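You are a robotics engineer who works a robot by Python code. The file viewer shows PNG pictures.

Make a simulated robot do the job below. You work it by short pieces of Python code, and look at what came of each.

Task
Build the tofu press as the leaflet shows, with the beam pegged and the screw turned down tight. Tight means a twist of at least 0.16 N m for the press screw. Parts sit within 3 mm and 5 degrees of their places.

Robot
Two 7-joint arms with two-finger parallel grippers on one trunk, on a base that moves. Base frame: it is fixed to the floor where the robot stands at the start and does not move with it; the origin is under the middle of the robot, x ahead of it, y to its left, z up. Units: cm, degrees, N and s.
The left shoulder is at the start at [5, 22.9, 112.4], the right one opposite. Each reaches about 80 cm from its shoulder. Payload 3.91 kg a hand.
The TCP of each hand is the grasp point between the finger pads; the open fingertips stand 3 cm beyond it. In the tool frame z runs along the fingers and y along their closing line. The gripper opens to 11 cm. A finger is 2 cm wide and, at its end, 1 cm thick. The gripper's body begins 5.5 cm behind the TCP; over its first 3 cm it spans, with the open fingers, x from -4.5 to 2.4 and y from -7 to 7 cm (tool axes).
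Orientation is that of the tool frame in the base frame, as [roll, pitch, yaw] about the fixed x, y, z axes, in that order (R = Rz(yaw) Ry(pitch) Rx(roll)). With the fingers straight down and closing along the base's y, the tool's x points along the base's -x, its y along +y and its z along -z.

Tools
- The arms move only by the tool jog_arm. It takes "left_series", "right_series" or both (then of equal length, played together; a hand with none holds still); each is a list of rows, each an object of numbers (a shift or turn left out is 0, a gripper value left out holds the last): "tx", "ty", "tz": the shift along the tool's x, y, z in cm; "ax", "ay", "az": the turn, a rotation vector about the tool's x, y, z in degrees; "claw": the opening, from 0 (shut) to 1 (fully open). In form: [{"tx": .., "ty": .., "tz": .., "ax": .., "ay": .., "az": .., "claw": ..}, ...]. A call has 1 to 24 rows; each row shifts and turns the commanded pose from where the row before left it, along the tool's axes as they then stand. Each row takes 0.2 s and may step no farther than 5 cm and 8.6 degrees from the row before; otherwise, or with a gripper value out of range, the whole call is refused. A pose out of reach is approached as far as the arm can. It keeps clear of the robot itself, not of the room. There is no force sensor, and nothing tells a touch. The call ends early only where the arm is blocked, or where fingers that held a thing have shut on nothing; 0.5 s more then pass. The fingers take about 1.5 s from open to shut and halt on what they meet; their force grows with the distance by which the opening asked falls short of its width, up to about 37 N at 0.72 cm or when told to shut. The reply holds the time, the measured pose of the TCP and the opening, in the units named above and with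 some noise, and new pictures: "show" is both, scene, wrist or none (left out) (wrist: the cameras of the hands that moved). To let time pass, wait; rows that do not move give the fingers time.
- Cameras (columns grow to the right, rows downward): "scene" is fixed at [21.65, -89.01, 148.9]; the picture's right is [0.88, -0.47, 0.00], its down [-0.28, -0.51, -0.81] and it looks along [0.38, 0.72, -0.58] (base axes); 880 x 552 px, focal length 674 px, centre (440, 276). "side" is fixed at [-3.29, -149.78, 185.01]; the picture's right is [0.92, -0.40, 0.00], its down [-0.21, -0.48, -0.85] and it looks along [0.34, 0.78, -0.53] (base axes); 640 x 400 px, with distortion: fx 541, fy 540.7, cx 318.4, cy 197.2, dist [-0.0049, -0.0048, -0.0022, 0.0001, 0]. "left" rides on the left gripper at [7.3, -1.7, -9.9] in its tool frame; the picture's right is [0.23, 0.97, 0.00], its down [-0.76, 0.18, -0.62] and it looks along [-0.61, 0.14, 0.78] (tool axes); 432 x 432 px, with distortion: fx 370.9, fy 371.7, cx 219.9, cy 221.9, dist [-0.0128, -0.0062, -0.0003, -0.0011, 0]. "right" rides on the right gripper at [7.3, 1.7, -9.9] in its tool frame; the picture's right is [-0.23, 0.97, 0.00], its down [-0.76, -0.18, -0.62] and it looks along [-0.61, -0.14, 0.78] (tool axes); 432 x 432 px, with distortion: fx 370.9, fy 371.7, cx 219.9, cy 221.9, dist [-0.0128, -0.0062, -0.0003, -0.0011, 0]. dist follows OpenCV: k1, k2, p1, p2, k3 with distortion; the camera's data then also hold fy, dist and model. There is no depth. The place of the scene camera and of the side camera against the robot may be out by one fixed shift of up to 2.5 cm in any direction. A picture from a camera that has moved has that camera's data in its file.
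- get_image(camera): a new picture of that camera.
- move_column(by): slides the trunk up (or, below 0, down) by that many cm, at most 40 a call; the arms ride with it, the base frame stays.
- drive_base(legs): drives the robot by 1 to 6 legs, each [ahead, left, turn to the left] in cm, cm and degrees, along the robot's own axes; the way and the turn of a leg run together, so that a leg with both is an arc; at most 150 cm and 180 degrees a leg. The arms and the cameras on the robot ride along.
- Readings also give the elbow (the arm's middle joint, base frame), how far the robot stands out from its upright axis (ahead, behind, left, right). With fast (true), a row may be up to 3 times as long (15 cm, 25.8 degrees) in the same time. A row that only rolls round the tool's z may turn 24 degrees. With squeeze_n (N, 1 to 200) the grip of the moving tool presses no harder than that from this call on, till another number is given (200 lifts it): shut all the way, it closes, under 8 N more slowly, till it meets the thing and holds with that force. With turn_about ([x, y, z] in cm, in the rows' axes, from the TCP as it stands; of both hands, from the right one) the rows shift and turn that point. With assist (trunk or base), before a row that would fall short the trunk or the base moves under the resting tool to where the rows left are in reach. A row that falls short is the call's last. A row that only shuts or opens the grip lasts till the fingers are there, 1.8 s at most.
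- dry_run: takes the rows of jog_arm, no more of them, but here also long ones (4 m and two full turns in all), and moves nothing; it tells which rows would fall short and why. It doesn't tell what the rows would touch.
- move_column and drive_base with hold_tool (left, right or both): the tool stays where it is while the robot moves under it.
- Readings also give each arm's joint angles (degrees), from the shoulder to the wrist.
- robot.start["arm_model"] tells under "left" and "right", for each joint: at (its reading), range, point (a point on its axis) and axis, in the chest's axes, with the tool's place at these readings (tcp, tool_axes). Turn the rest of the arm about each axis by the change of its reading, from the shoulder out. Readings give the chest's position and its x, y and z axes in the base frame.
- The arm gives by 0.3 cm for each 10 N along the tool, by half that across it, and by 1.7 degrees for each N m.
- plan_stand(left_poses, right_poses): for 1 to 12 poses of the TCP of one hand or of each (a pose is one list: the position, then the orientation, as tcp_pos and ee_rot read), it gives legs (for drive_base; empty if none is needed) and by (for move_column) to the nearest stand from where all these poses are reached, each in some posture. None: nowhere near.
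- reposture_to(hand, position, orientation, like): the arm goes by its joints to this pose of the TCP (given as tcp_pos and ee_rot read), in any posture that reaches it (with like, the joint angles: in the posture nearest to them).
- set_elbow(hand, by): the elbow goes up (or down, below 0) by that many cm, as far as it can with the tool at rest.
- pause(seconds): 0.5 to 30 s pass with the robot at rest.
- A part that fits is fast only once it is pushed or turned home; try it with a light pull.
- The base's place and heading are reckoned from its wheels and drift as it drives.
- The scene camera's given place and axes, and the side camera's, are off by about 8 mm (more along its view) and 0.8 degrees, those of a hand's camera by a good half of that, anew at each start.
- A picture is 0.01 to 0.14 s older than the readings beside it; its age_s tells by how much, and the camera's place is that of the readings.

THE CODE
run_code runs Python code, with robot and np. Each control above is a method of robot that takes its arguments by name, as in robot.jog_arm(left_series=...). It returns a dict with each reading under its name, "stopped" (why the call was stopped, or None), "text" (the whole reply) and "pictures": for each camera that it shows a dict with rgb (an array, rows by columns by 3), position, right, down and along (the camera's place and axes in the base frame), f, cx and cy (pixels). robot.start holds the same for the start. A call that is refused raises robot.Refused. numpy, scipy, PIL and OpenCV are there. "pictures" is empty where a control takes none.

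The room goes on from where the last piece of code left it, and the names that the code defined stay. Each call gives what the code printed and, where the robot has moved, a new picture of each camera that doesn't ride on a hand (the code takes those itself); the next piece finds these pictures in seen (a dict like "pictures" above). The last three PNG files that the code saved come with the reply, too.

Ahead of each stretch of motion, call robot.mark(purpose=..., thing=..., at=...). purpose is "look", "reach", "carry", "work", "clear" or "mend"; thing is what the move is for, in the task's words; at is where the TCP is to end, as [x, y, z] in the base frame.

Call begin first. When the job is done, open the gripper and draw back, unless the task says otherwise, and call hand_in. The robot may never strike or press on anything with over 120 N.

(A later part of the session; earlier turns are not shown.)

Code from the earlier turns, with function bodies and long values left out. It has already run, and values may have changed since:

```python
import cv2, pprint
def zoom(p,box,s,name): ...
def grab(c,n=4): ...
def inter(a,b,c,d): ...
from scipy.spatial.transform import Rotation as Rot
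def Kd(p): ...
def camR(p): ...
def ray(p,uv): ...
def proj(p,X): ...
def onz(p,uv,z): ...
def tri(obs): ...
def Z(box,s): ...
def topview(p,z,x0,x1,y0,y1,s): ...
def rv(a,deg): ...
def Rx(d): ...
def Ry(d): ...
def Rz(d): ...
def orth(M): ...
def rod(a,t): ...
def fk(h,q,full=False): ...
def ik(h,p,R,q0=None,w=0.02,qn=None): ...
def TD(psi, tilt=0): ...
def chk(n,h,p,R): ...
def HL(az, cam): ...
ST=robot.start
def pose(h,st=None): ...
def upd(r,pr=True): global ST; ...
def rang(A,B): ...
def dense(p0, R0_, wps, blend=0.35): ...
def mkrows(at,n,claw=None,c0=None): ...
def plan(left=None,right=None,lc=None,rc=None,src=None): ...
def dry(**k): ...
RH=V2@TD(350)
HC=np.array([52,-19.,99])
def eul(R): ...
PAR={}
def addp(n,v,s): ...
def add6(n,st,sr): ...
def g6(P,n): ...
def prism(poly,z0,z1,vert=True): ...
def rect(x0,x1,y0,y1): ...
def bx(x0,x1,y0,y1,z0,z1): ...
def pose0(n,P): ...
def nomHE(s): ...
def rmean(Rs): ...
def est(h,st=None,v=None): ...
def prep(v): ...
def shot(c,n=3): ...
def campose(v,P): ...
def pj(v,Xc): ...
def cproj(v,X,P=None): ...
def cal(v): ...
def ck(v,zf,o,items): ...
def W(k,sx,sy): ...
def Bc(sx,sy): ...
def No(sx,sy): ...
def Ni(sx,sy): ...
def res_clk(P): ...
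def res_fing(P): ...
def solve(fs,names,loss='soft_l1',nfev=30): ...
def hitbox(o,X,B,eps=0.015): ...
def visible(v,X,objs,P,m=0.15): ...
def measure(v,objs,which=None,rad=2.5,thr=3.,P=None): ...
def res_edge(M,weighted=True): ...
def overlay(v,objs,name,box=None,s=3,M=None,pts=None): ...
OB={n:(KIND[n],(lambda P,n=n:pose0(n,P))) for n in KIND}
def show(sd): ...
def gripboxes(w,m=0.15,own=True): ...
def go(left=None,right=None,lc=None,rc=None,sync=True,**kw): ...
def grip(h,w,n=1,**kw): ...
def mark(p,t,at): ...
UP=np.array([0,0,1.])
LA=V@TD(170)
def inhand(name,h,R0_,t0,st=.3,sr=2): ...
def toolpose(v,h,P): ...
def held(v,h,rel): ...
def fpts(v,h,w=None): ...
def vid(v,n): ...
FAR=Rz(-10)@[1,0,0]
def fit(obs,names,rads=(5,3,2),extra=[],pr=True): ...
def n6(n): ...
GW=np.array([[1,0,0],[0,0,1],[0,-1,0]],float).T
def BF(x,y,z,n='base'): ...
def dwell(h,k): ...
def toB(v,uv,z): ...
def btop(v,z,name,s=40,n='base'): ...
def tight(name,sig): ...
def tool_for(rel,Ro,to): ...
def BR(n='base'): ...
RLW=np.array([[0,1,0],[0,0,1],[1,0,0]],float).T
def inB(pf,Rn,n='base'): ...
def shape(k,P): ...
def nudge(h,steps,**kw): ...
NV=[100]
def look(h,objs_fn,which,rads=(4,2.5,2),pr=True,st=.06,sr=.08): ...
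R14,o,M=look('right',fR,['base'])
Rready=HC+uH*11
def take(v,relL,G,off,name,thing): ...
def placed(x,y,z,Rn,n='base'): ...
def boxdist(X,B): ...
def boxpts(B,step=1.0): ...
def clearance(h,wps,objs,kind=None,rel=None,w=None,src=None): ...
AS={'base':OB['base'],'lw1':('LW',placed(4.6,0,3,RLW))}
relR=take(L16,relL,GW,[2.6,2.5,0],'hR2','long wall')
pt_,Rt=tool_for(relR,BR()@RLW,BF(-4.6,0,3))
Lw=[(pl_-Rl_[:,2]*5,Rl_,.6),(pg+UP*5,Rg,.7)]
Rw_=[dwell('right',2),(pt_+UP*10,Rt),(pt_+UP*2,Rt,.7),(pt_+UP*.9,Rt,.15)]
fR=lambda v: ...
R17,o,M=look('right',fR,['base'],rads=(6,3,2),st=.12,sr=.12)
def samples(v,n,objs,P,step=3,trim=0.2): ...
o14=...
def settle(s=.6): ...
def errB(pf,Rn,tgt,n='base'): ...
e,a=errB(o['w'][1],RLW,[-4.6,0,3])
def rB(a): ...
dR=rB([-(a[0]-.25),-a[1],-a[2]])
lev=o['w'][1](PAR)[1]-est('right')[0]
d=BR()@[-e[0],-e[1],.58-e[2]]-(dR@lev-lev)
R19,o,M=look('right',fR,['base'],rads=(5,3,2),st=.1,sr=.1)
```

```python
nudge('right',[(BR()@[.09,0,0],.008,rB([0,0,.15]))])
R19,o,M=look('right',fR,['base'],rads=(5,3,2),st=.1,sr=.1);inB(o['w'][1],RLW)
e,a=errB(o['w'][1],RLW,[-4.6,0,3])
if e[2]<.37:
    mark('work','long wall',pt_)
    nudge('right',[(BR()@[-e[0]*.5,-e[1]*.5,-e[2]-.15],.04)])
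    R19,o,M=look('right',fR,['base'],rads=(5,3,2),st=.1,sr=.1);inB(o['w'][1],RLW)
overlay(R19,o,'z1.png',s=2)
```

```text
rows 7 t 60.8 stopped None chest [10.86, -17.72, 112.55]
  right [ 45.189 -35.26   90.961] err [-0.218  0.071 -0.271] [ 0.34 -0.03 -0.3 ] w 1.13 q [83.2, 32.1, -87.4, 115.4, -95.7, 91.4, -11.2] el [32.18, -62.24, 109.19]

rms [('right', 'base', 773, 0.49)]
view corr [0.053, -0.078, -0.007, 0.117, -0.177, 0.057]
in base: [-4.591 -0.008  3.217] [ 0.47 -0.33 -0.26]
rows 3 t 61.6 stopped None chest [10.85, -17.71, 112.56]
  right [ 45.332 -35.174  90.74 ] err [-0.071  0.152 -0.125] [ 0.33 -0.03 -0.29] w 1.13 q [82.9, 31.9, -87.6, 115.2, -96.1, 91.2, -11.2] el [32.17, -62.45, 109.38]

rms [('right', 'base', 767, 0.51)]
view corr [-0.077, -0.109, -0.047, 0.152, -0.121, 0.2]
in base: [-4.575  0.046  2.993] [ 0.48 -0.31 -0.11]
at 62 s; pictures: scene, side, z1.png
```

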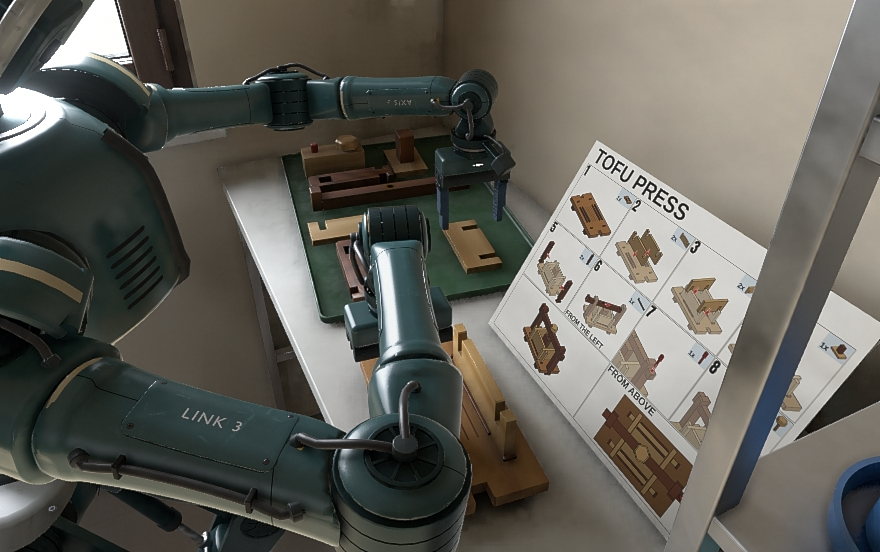

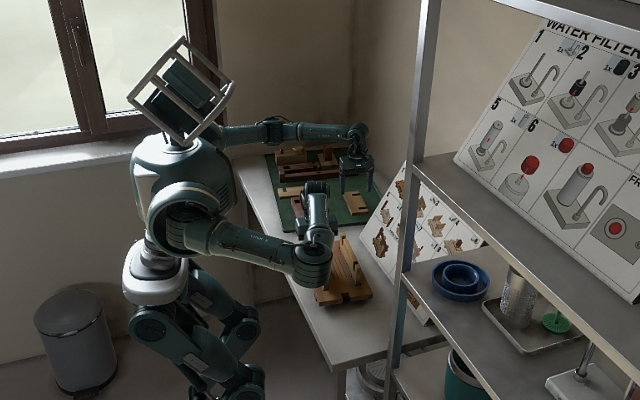

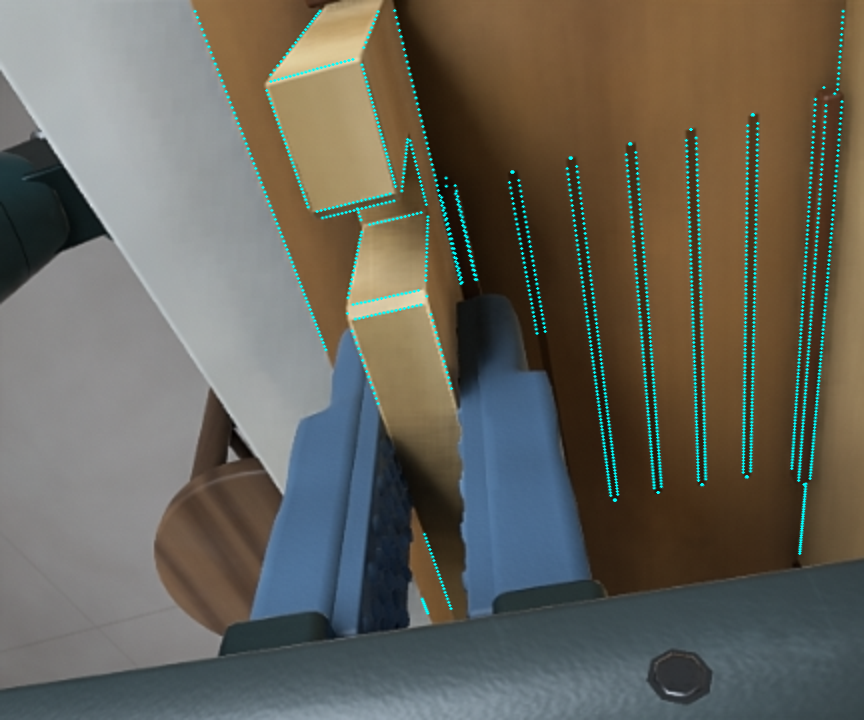

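```python
AS['lw2']=('LW',placed(-4.6,0,3,RLW))
mark('clear','long wall',Rready)
grip('right',3.4)
p,R=est('right')
tw=pose0('EW1',PAR)[1];Rg=TD(180+PAR['EW1_a']);pg=np.r_[tw[:2],PAR['zt']+3.0]+Rg[:,0]*.25
mark('reach','end wall',pg)
Rw_=[(p+UP*6,R,.6),(Rready,RH)];clearance('right',Rw_,AS)
go(right=Rw_,left=[(pg+UP*2,Rg,.3),(pg,Rg,.2)])
if est('left')[0][2]>pg[2]+.12: nudge('left',[(UP*(pg[2]-est('left')[0][2]),.1)])
grip('left',0)
assert 5.7<ST['left_width']<6.1
p,R=est('left');pL=HC+2.6*FAR-LA@np.array([0,0,2.45])
Lw=[(p+UP*2,R,.2),(p+UP*5.5,R,.45),(pL,LA,.9)]
r=dry(left=Lw)
def inleft(name,kind,R0_,t0):
    vl=shot('left');vr=shot('right');NV[0]+=1
    rel=inhand(name,'left',R0_,t0);tight(name,[.2,.02,.1,.1,.5,.1])
    oL={'w':(kind,held(vl,'left',rel))};oR={'w':(kind,held(vr,'left',rel))}
    M=fit([(vl,oL,['w']),(vr,oR,['w'])],n6(name)+vid(vr,str(NV[0])))
    overlay(vl,oL,'z1.png',s=2,M=M);overlay(vr,oR,'z2.png',s=2,M=M);return vl,vr,rel
if 'every row is in reach' in r:
    mark('carry','end wall',pL)
    go(left=Lw,lc=0)
    L20,R20,relL=inleft('hL3','EW',np.diag([1.,-1,-1]),[-.25,0,2.45])
```

```text
grip right t 62.4 None w 3.42 moved [-0.062 -0.053 -0.072] [-0.03 -0.12  0.  ]
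clear right hand {'base': (2.13, 0.0), 'lw2': (1.1, 0.0)} lowest 87.66
rows 15 t 65.8 stopped None chest [10.93, -17.78, 112.39]
  left [72.975 -6.488 85.467] err [ 0.102 -0.081  0.078] [ 0.34 -0.19 -0.09] w 8.18 q [70.1, 36.1, -69.5, 68.1, -108.3, 91.7, -59.0] el [49.99, 12.92, 104.23]
  right [ 50.757 -26.558 106.679] err [ 0.108  0.102 -0.1  ] [0.03 0.16 0.34] w 3.42 q [79.2, 31.0, -62.4, 106.9, -76.3, 71.6, -111.4] el [32.27, -62.18, 108.4]
grip left t 67.0 None w 5.87 moved [-0.004  0.003  0.012] [-0. -0. -0.]
rows [19]
every row is in reach
rows 18 t 71.1 stopped None chest [10.93, -17.78, 112.34]
  left [ 54.865 -17.706 100.938] err [0.004 0.04  0.205] [-0.35  0.16  0.36] w 5.87 q [59.3, 51.7, -48.2, 114.7, -78.4, 72.7, 60.5] el [45.26, 21.06, 103.11]
hL3_0=0.01±0.00, hL3_1=0.02±0.00, hL3_2=-0.01±0.01, hL3_3=0.25±0.08, hL3_4=0.43±0.06, hL3_5=-0.03±0.03
rms [('left', 'w', 276, 0.78), ('right', 'w', 149, 0.32)]
at 71 s; pictures: scene, side, z1.png, z2.png
```

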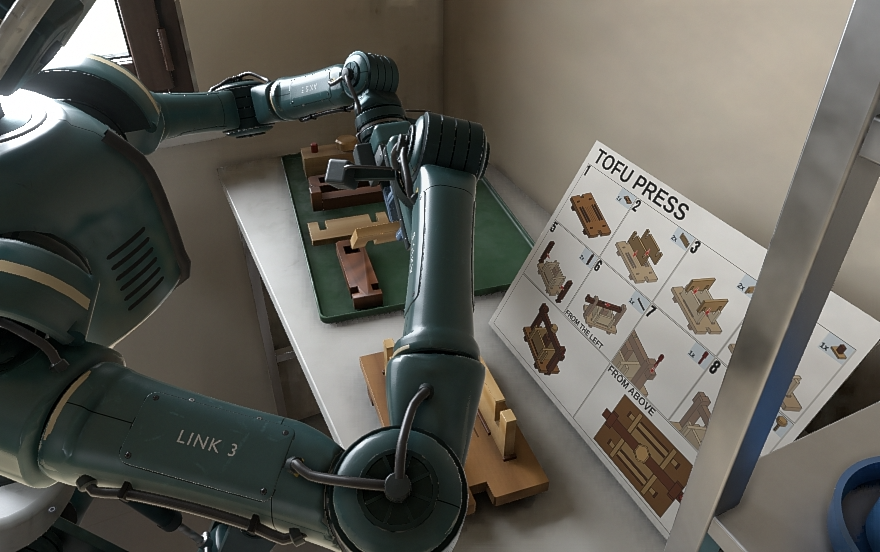

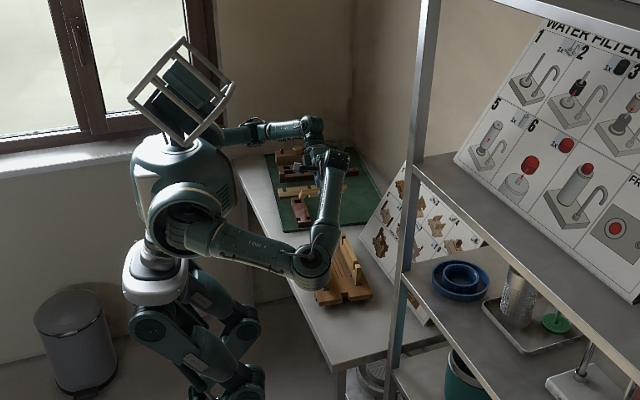

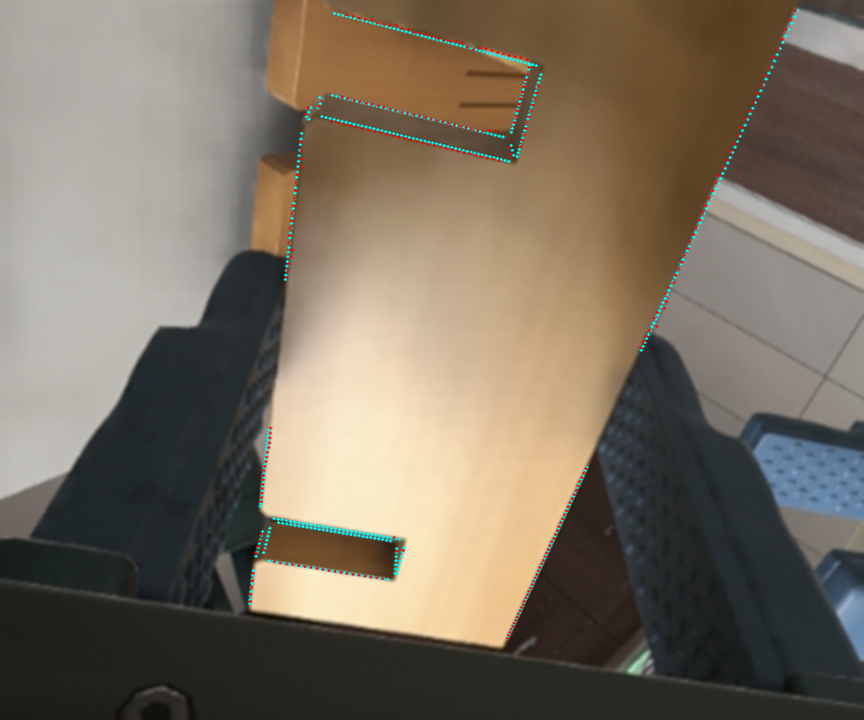

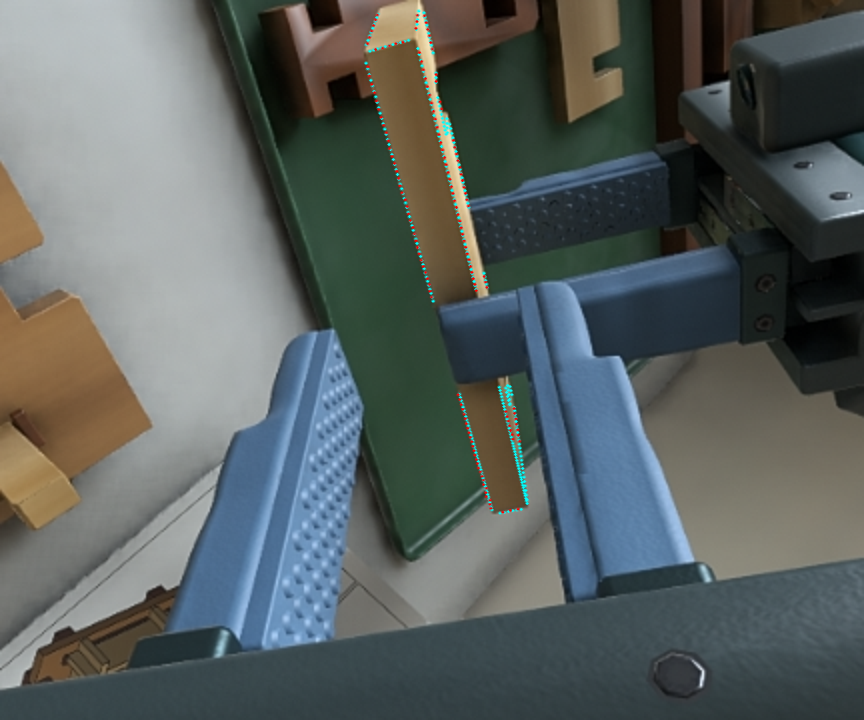

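```python
GE=np.array([[-1,0,0],[0,0,1],[0,1,0]],float).T
REW=np.array([[1,0,0],[0,0,-1],[0,1,0]],float).T
relR=take(L20,relL,GE,[-2.4,-2.5,0],'hR3','end wall')
pt_,Rt=tool_for(relR,BR()@REW,BF(0,-6.1,3))
pl_,Rl_=est('left');tw=pose0('EW2',PAR)[1];Rg=TD(180+PAR['EW2_a']);pg=np.r_[tw[:2],PAR['zt']+3.0]+Rg[:,0]*.25
Lw=[(pl_-Rl_[:,2]*5,Rl_,.6),(pg+UP*5,Rg,.6)]
Rw_=[dwell('right',2),(pt_+UP*9,Rt,.8),(pt_+UP*6.6,Rt,.25)]
clearance('right',Rw_,AS,'EW',relR)
r=dry(left=Lw,right=Rw_)
if 'every row is in reach' in r:
    mark('carry','end wall',pt_)
    go(left=Lw,right=Rw_,lc=(7.4,.4))
    fR=lambda v:dict(AS,w=('EW',held(v,'right',relR)))
    R21,o,M=look('right',fR,['base'],rads=(6,3,2),st=.12,sr=.12);M+=fit([(R21,o,['w'])],['hR3_0','hR3_2'],rads=(4,2));inB(o['w'][1],REW)
    overlay(R21,o,'z1.png',M=M)
```

```text
rows 5 t 72.7 stopped None chest [10.92, -17.78, 112.34]
  right [ 51.698 -20.855 101.171] err [ 0.078 -0.134  0.19 ] [-0.08 -0.08  0.02] w 3.42 q [75.4, 23.2, -68.8, 105.0, -86.0, 65.1, -108.8] el [34.38, -58.4, 105.65]
in right hand [-2.344 -0.107  2.684] [-0.217  0.017  0.153]
grip right t 73.4 None w 1.12 moved [-0.002 -0.025 -0.026] [-0.04  0.02  0.01]
grip left t 74.2 None w 8.2 moved [ 0.011  0.114 -0.133] [-0.02 -0.04  0.  ]
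clear right hand {'lw2': (3.35, 1.0)} lowest 94.45
clear right part {'lw1': (0.66, 1.0), 'lw2': (0.66, 1.0)} lowest 91.76
rows [12, 12]
every row is in reach
rows 12 t 77.2 stopped None chest [10.93, -17.74, 112.29]
  left [57.567  8.729 90.108] err [ 0.146 -0.131 -0.28 ] [-0.25  0.06 -0.32] w 7.37 q [52.6, 77.5, -54.2, 114.1, -97.1, 92.1, 36.2] el [36.25, 30.01, 108.27]
  right [ 45.897 -44.203  97.387] err [-0.058 -0.048 -0.062] [-0.12 -0.07 -0.03] w 1.12 q [87.3, 45.2, -79.0, 114.5, -88.1, 99.1, -115.3] el [26.78, -67.09, 111.43]

rms [('right', 'base', 437, 0.49)]
view corr [-0.104, 0.003, -0.056, -0.105, -0.305, 0.195]
hR3_0=-0.05±0.00, hR3_2=0.00±0.01
rms [('right', 'w', 126, 0.71)]
in base: [-0.071 -6.183  9.554] [-0.19 -0.46  0.16]
at 77 s; pictures: scene, side, z1.png
```

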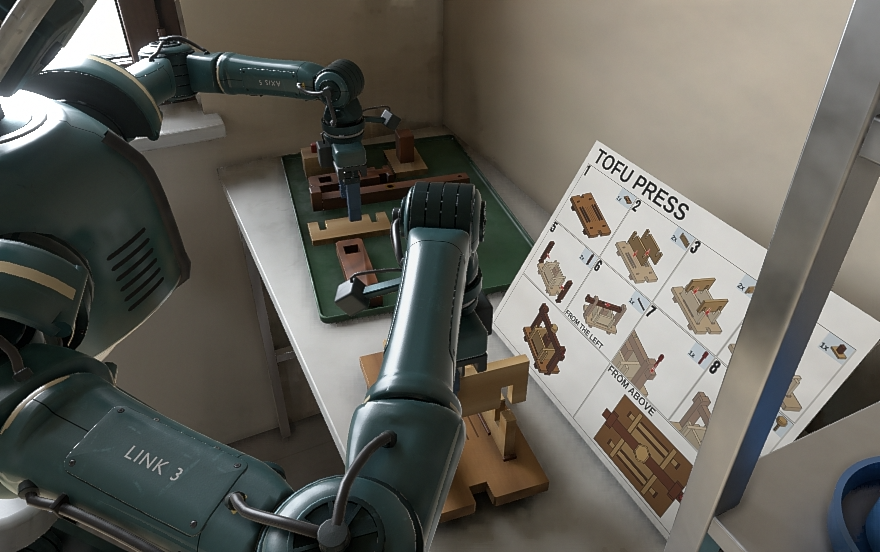

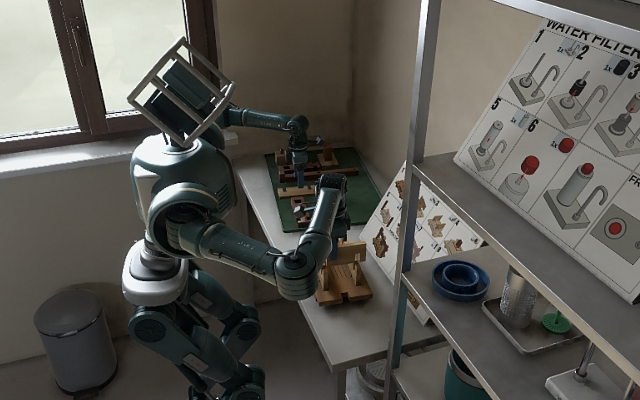

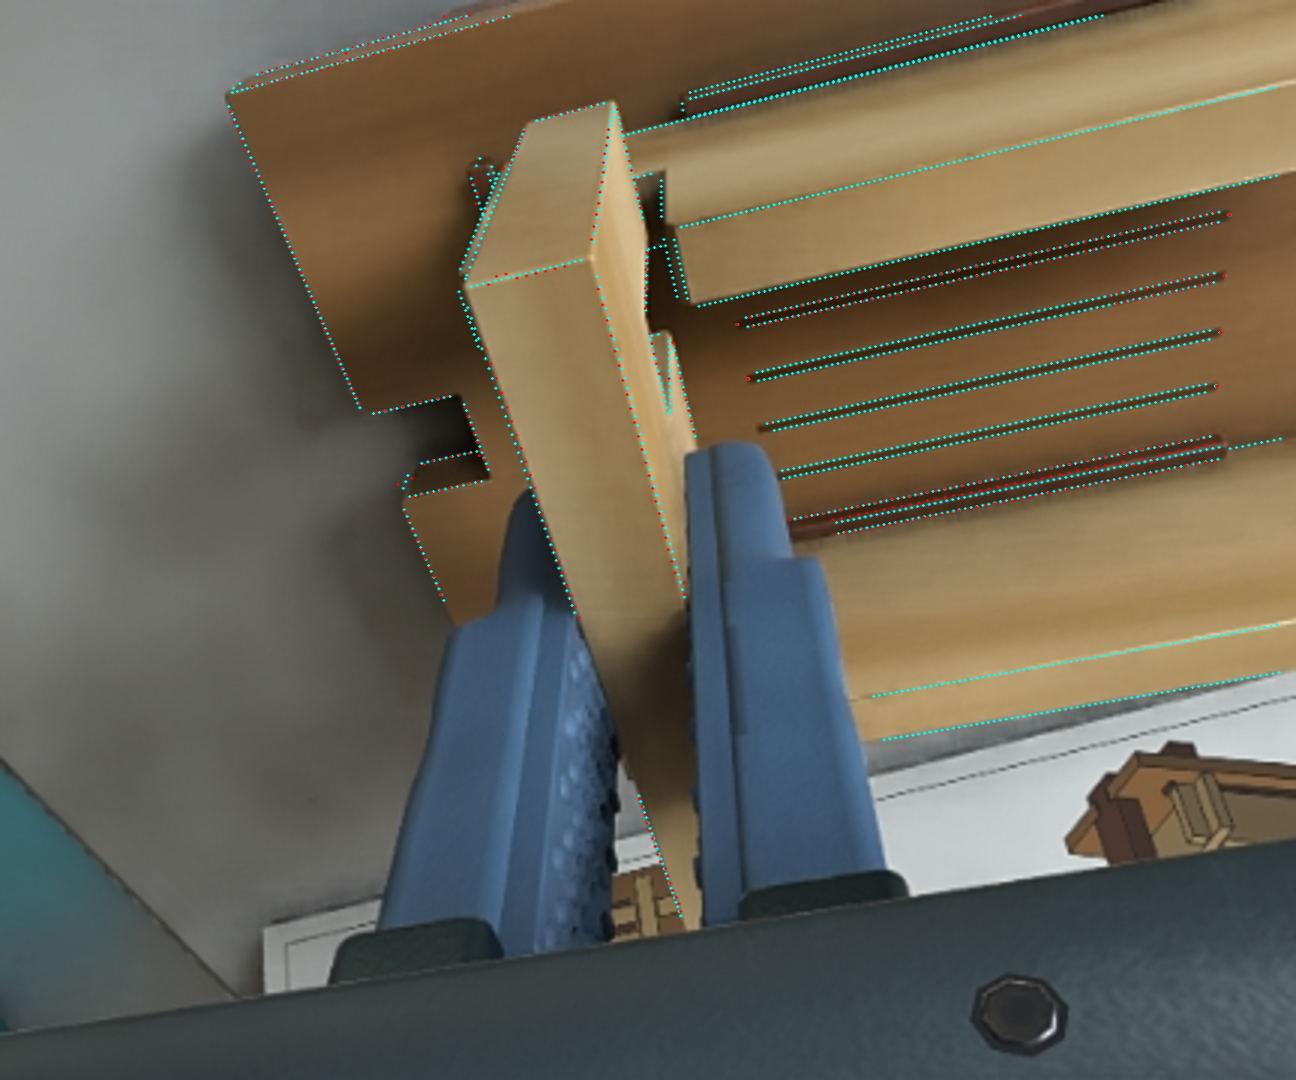

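```python
def corr(h,pf,Rn,tgt,gain=.6,n='base'):
    e,a=errB(pf,Rn,tgt,n);dR=rB(-a*gain);lev=pf(PAR)[1]-est(h)[0]
    return -BR()@e-(dR@lev-lev),dR
def lower_ew(o,y):
    d,dR=corr('right',o['w'][1],REW,[0,y,9.15])
    nudge('right',[(d,.05,dR),(-UP*2.8,.22),(-UP*.75,.07)])
    v,o,M=look('right',fR,['base'],rads=(6,3,2),st=.12,sr=.12);inB(o['w'][1],REW)
    e,a=errB(o['w'][1],REW,[0,y,3])
    if e[2]<2.75:
        nudge('right',[(-UP*(e[2]-.4),.2),(-UP*.55,.07)])
        v,o,M=look('right',fR,['base'],rads=(6,3,2),st=.12,sr=.12);inB(o['w'][1],REW)
    overlay(v,o,'z1.png');return v,o
R22,o=lower_ew(o,-6.09)
```

```text
rows 8 t 79.0 stopped None chest [10.93, -17.74, 112.29]
  right [ 45.966 -44.063  93.506] err [-0.088  0.018 -0.001] [-0.26 -0.31  0.09] w 1.12 q [83.1, 45.4, -81.5, 114.9, -93.0, 95.3, -115.6] el [26.92, -67.21, 109.92]

rms [('right', 'base', 623, 0.46)]
view corr [-0.12, -0.047, -0.0, 0.218, -0.363, 0.33]
in base: [-0.01  -6.081  5.668] [ 0.17 -0.41  0.34]
rows 5 t 80.4 stopped None chest [10.89, -17.71, 112.31]
  right [ 46.052 -44.029  90.95 ] err [-0.002  0.052  0.262] [-0.23 -0.16 -0.09] w 1.12 q [80.4, 45.2, -83.1, 114.4, -96.1, 92.9, -115.8] el [26.77, -67.01, 108.62]

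rms [('right', 'base', 700, 0.91)]
view corr [-0.083, -0.009, 0.09, 0.564, 0.038, 0.114]
in base: [ 0.033 -5.982  3.239] [ 0.49  0.2  -0.09]
at 80 s; pictures: scene, side, z1.png
```

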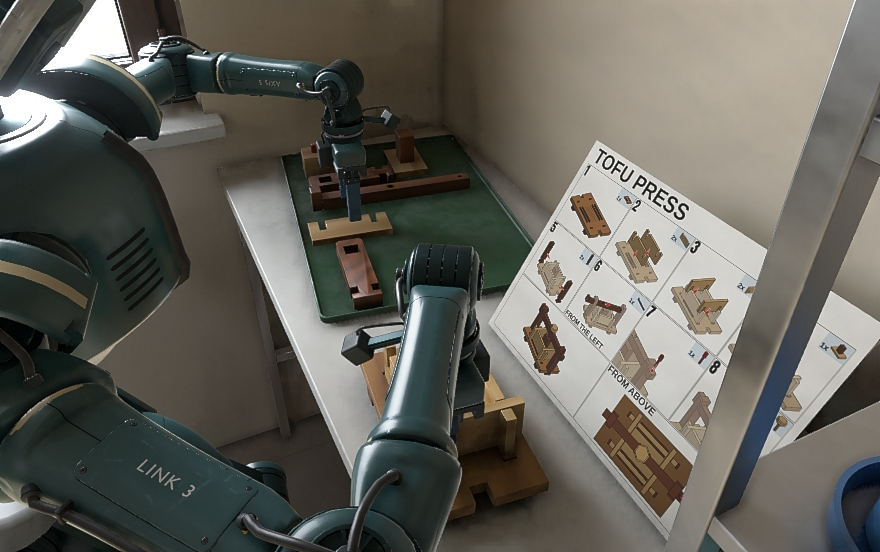

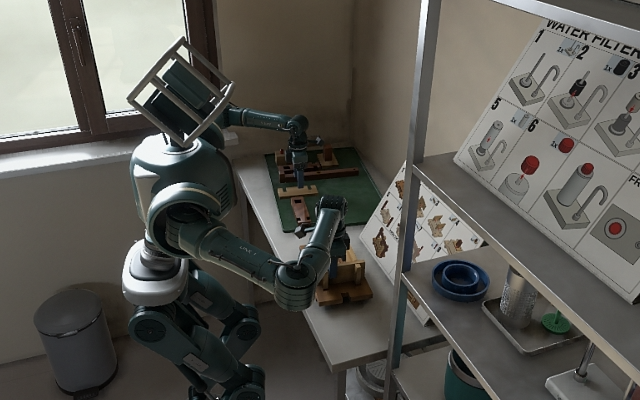

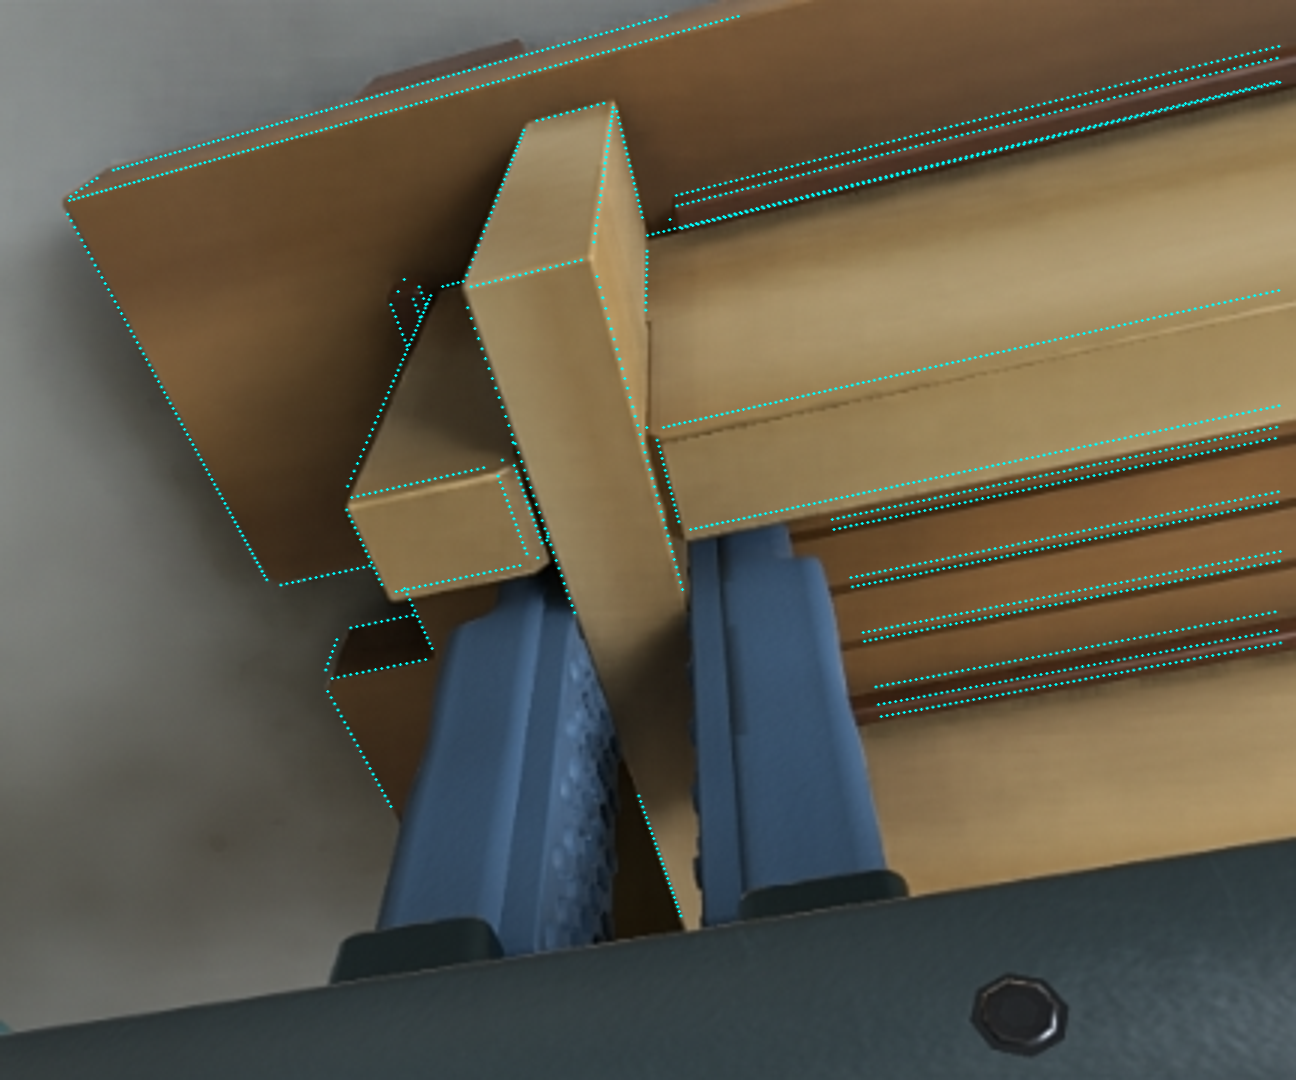

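```python
def score_setup(v,o,which):
    g=cv2.GaussianBlur(v['rgb'].astype(np.float32),(0,0),0.8);gx=cv2.Sobel(g,cv2.CV_32F,1,0)/8;gy=cv2.Sobel(g,cv2.CV_32F,0,1)/8
    Xs=[];Ns=[]
    for n in which:
        I,S,uv,d=samples(v,n,o,PAR);k,pf=o[n];R,t=pf(PAR);E=shape(k,PAR)[0]
        Xs.append((E[I,0]*(1-S[:,None])+E[I,1]*S[:,None])@R.T+t);Ns.append(np.c_[-d[:,1],d[:,0]])
    X=np.concatenate(Xs);N=np.concatenate(Ns);Rc,pc=campose(v,PAR)
    def sc(R,c,t):
        uv=(pj(v,((X-c)@R.T+c+t-pc)@Rc)-.5).astype(np.float32)[None]
        a=cv2.remap(gx,uv[...,0],uv[...,1],1)[0]*N[:,:1]+cv2.remap(gy,uv[...,0],uv[...,1],1)[0]*N[:,1:]
        return np.sqrt(np.minimum(np.linalg.norm(a,axis=1),25)).sum()
    return sc
def rebase(obs,rng=.3,ra=1.5,pr=True):
    scs=[score_setup(*ob_) for ob_ in obs];c=pose0('base',PAR)[1];best=(-1,)
    for a in np.linspace(-ra,ra,11):
        R=Rz(a)
        for x in np.linspace(-rng,rng,11):
            for y in np.linspace(-rng,rng,11):
                s=sum(sc(R,c,[x,y,0]) for sc in scs)
                if s>best[0]: best=(s,x,y,a)
    for k,d in zip('xya',best[1:]): addp('base_'+k,PAR['base_'+k]+d,1)
    names=['base_x','base_y','base_a']
    for v,_,_ in obs:
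        if v.get('id'): names+=n6(v['id'])
    return fit(obs,names,rads=(3,2,1.5),pr=pr)
def newview(h,st=.05,sr=.07):
    v=shot(h)
    if h in('left','right'): NV[0]+=1;v['id']=f'v{NV[0]}';add6(v['id']+'_',st,sr)
    return v
def look(h,objs_fn,which=['base'],**k):
    v=newview(h);o=objs_fn(v);M=rebase([(v,o,which)]);print('view corr',[round(PAR[k],3) for k in n6(v['id'])]);return v,o,M
R23,o,M=look('right',fR);inB(o['w'][1],REW);overlay(R23,o,'z1.png',M=M)
S23=shot('scene');overlay(S23,o,'z2.png',(440,360,570,530),7)
```

```text
base_x=49.54±0.05, base_y=-38.62±0.05, base_a=-10.79±0.08
rms [('right', 'base', 815, 0.6)]
view corr [-0.0, 0.0, -0.024, 0.015, -0.33, -0.001]
in base: [-0.002 -5.977  3.144] [ 0.01 -0.26  0.27]
at 80 s; pictures: z1.png, z2.png
```

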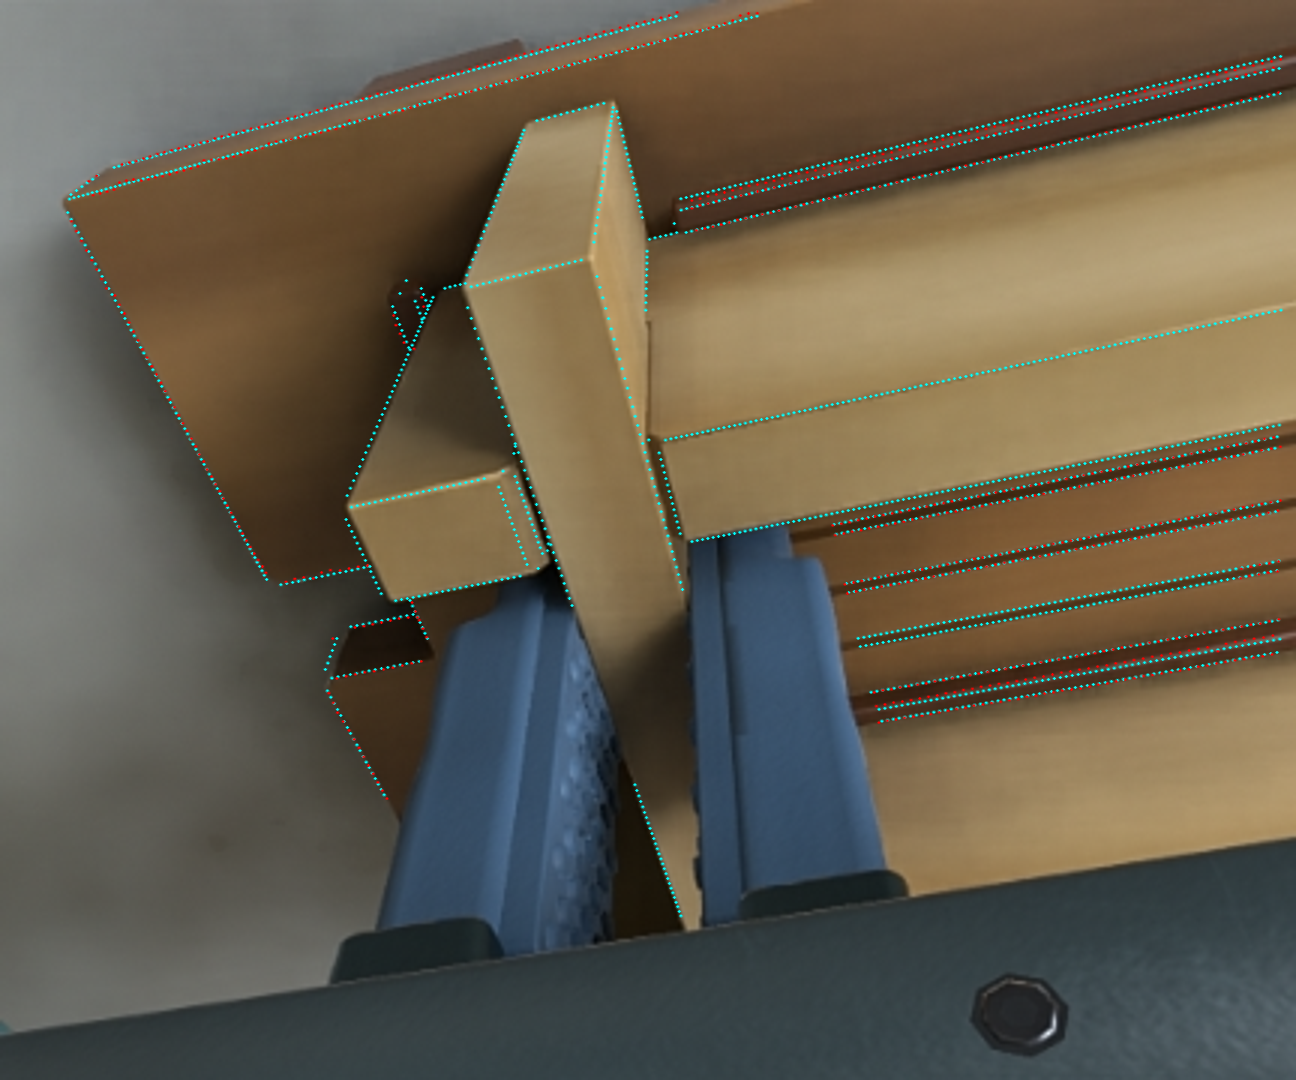

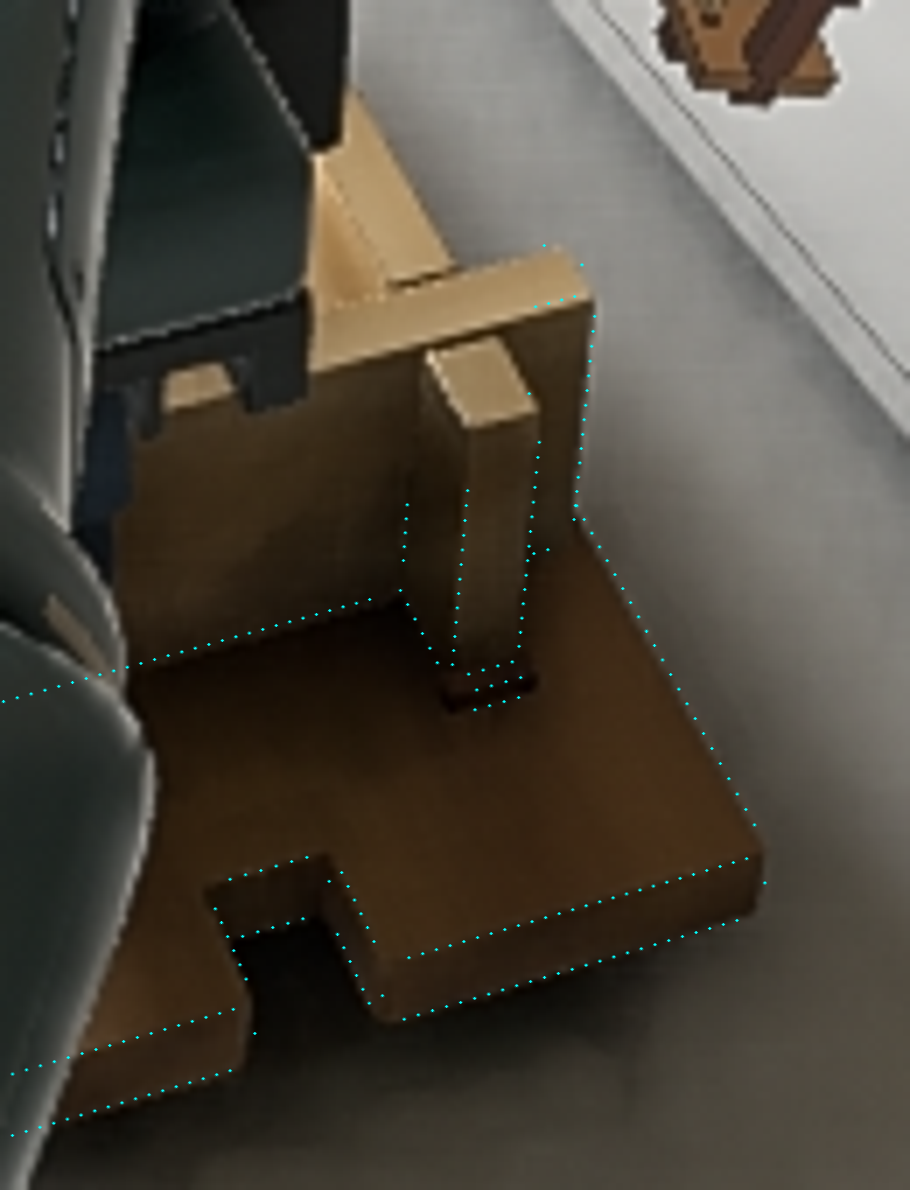

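```python
mark('work','end wall',pt_)
nudge('right',[(BR()@[0,-.09,-.3],.03)])
R24,o,M=look('right',fR);inB(o['w'][1],REW);overlay(R24,o,'z1.png',M=M)
S24=shot('scene');zoom(S24,(440,360,570,530),7,'z2.png')
```

```text
rows 3 t 81.1 stopped None chest [10.88, -17.8, 112.32]
  right [ 46.046 -44.132  90.957] err [0.008 0.037 0.568] [-0.08 -0.25 -0.24] w 1.12 q [80.3, 45.4, -83.0, 114.4, -96.1, 92.8, -115.9] el [26.43, -66.92, 108.53]
base_x=49.53±0.05, base_y=-38.66±0.05, base_a=-10.76±0.08
rms [('right', 'base', 817, 0.6)]
view corr [0.0, 0.0, -0.03, 0.059, -0.302, -0.0]
in base: [ 0.    -6.007  3.142] [ 0.21 -0.28  0.09]
at 81 s; pictures: scene, side, z1.png, z2.png
```

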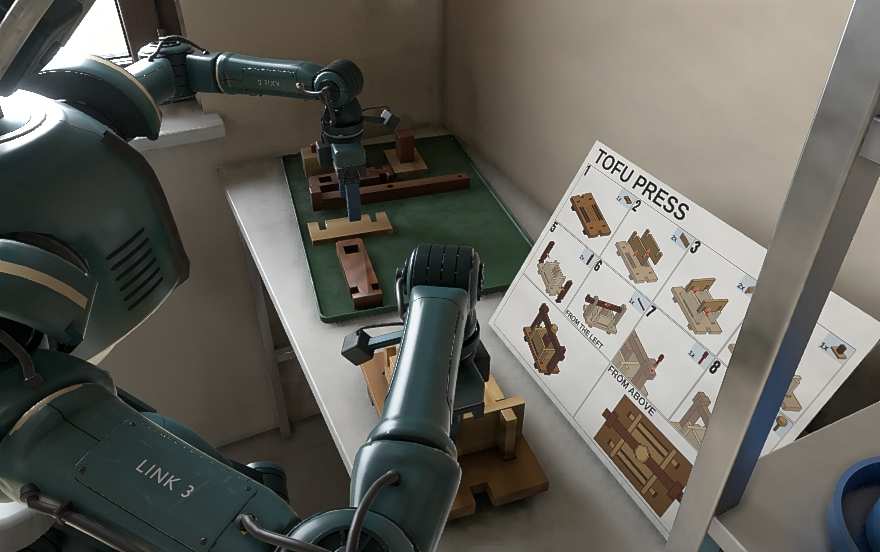

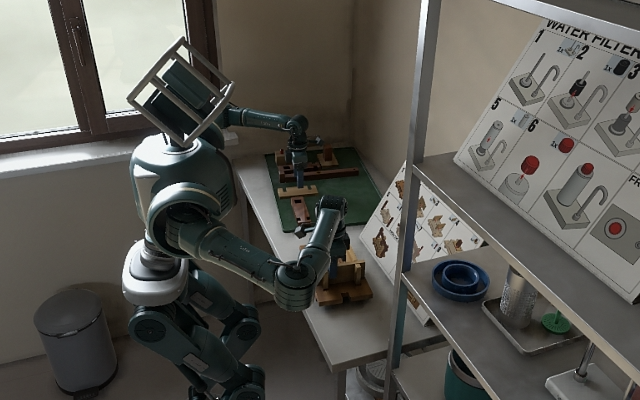

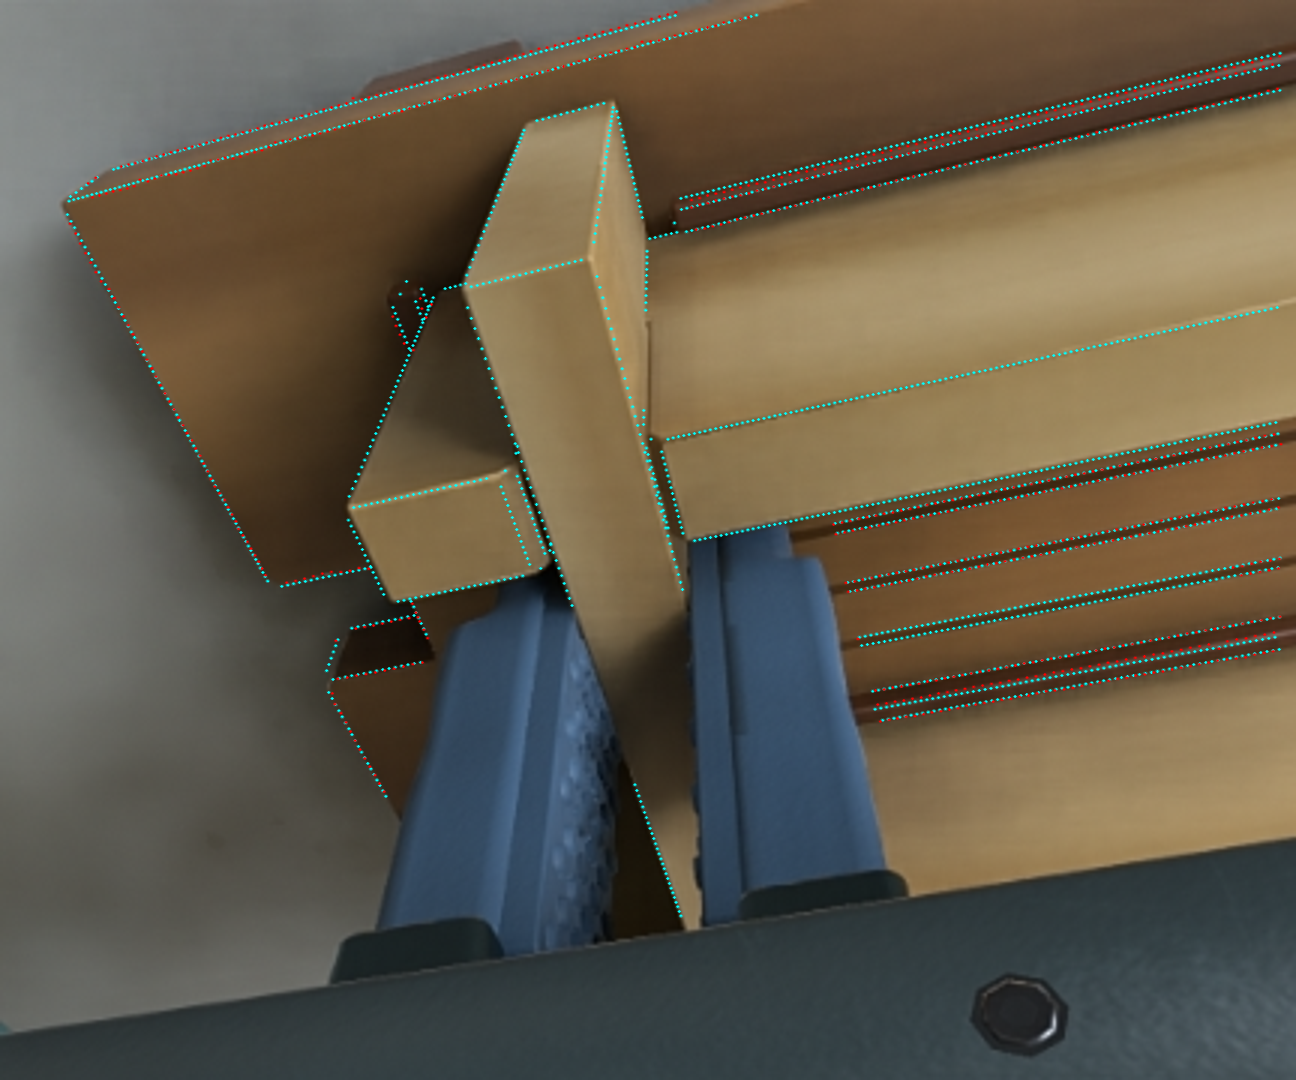

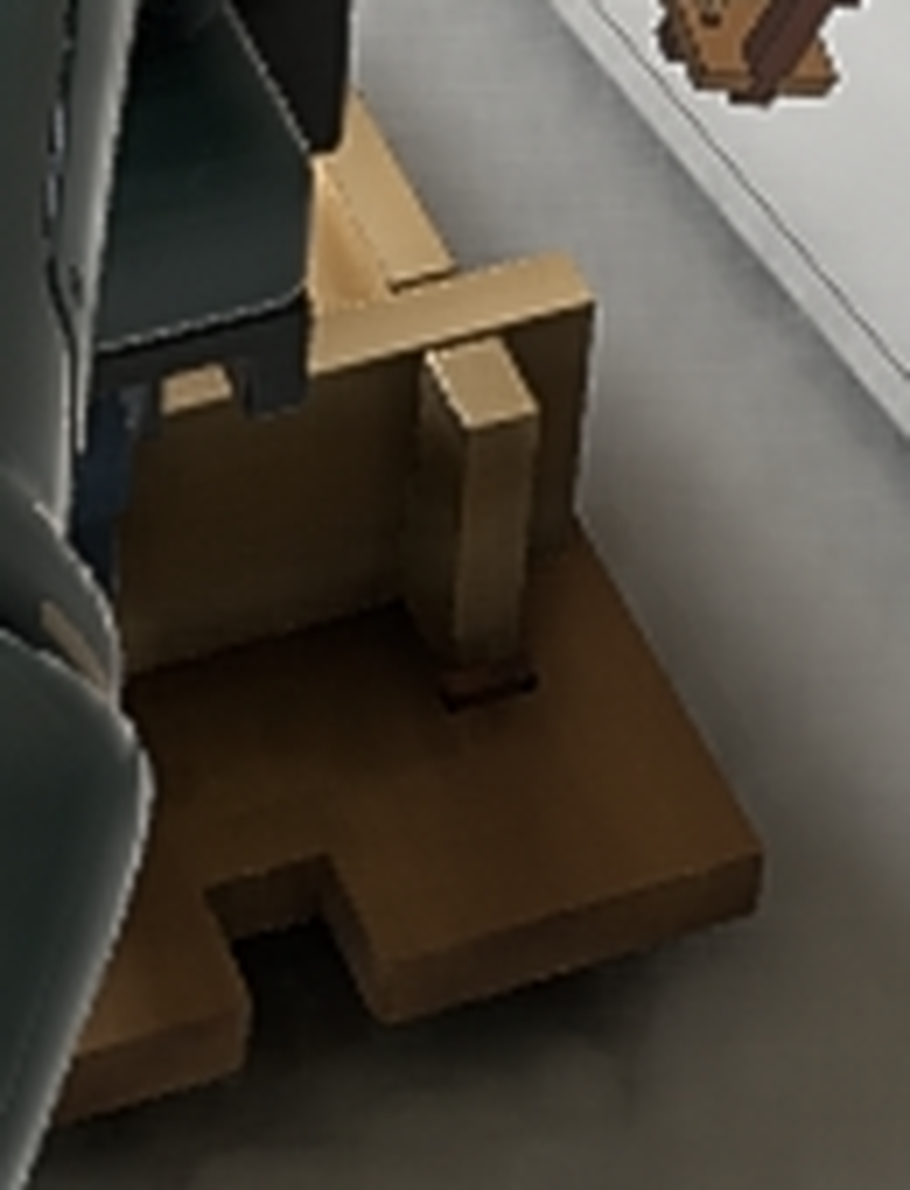

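```python
AS['ew1']=('EW',placed(0,-6.05,3,REW))
mark('clear','end wall',Rready)
nudge('right',[(UP*.45,.05)],rc=3.4)
if ST['right_width']<3: grip('right',3.4)
R25,o,M=look('right',lambda v:AS);overlay(R25,o,'z3.png')
p,R=est('right')
tw=pose0('EW2',PAR)[1];Rg=TD(180+PAR['EW2_a']);pg=np.r_[tw[:2],PAR['zt']+3.0]+Rg[:,0]*.25
vl=newview('left',.12,.12);OT={k:OB[k] for k in('EW2','P1','P2','beam','fol','hold')};M=fit([(vl,OT,None)],n6(vl['id']));dv=g6(PAR,vl['id']+'_')[1];print(dv)
pg=pg-dv
mark('reach','end wall',pg)
Rw_=[(p+UP*6,R,.6),(Rready,RH)];clearance('right',Rw_,AS)
go(right=Rw_,left=[(pg+UP*2.5,Rg,.3),(pg,Rg,.2)])
if est('left')[0][2]>pg[2]+.12: nudge('left',[(UP*(pg[2]-est('left')[0][2]),.1)])
grip('left',0)
assert 5.7<ST['left_width']<6.1
p,R=est('left');pL=HC+2.6*FAR-LA@np.array([0,0,2.45])
Lw=[(p+UP*2,R,.2),(p+UP*6,R,.45),(pL,LA,.7)]
r=dry(left=Lw)
if 'every row is in reach' in r:
    mark('carry','end wall',pL)
    go(left=Lw,lc=0)
    L26,R26,relL=inleft('hL4','EW',np.diag([1.,-1,-1]),[-.25,0,2.45])
```

```text
rows 2 t 82.1 stopped None chest [10.82, -17.72, 112.31]
  right [ 45.877 -44.115  90.74 ] err [-0.16   0.054 -0.098] [-0.01 -0.15 -0.24] w 3.41 q [80.1, 45.6, -83.1, 114.7, -96.2, 92.6, -115.8] el [26.49, -67.1, 108.74]
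base_x=49.47±0.05, base_y=-38.57±0.05, base_a=-10.81±0.08
rms [('right', 'base', 669, 0.63)]
view corr [-0.0, 0.0, 0.071, 0.043, -0.333, 0.0]

rms [('left', 'EW2', 288, 0.26), ('left', 'P1', 93, 0.33), ('left', 'beam', 92, 0.5)]
[ 0.004  0.003 -0.072]
clear right hand {'base': (2.09, 0.0), 'lw2': (0.52, 0.0), 'ew1': (0.99, 0.17)} lowest 87.73
rows 9 t 84.4 stopped None chest [10.78, -17.7, 112.39]
  left [57.239  8.885 85.479] err [-0.178  0.029  0.018] [ 0.17 -0.1   0.11] w 7.37 q [47.5, 77.0, -57.3, 113.2, -101.8, 85.3, 36.6] el [36.39, 30.01, 107.55]
  right [ 50.622 -26.778 106.647] err [-0.027 -0.118 -0.131] [ 0.03  0.22 -0.09] w 3.41 q [80.4, 32.0, -63.9, 107.4, -75.5, 70.3, -111.2] el [32.01, -62.58, 108.7]
grip left t 85.4 None w 5.88 moved [0.007 0.038 0.042] [ 0.01 -0.06  0.09]
rows [14]
every row is in reach
rows 14 t 88.7 stopped None chest [10.8, -17.78, 112.59]
  left [ 54.884 -17.95  100.969] err [ 0.023 -0.204  0.237] [ 0.17  0.33 -0.02] w 5.88 q [58.3, 49.8, -46.5, 113.9, -79.5, 74.9, 60.8] el [45.38, 20.37, 102.5]
hL4_0=0.09±0.00, hL4_1=0.02±0.00, hL4_2=0.11±0.01, hL4_3=0.26±0.08, hL4_4=0.00±0.06, hL4_5=0.00±0.03
rms [('left', 'w', 274, 0.76), ('right', 'w', 158, 0.33)]
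at 89 s; pictures: scene, side, z3.png, z1.png, z2.png
```

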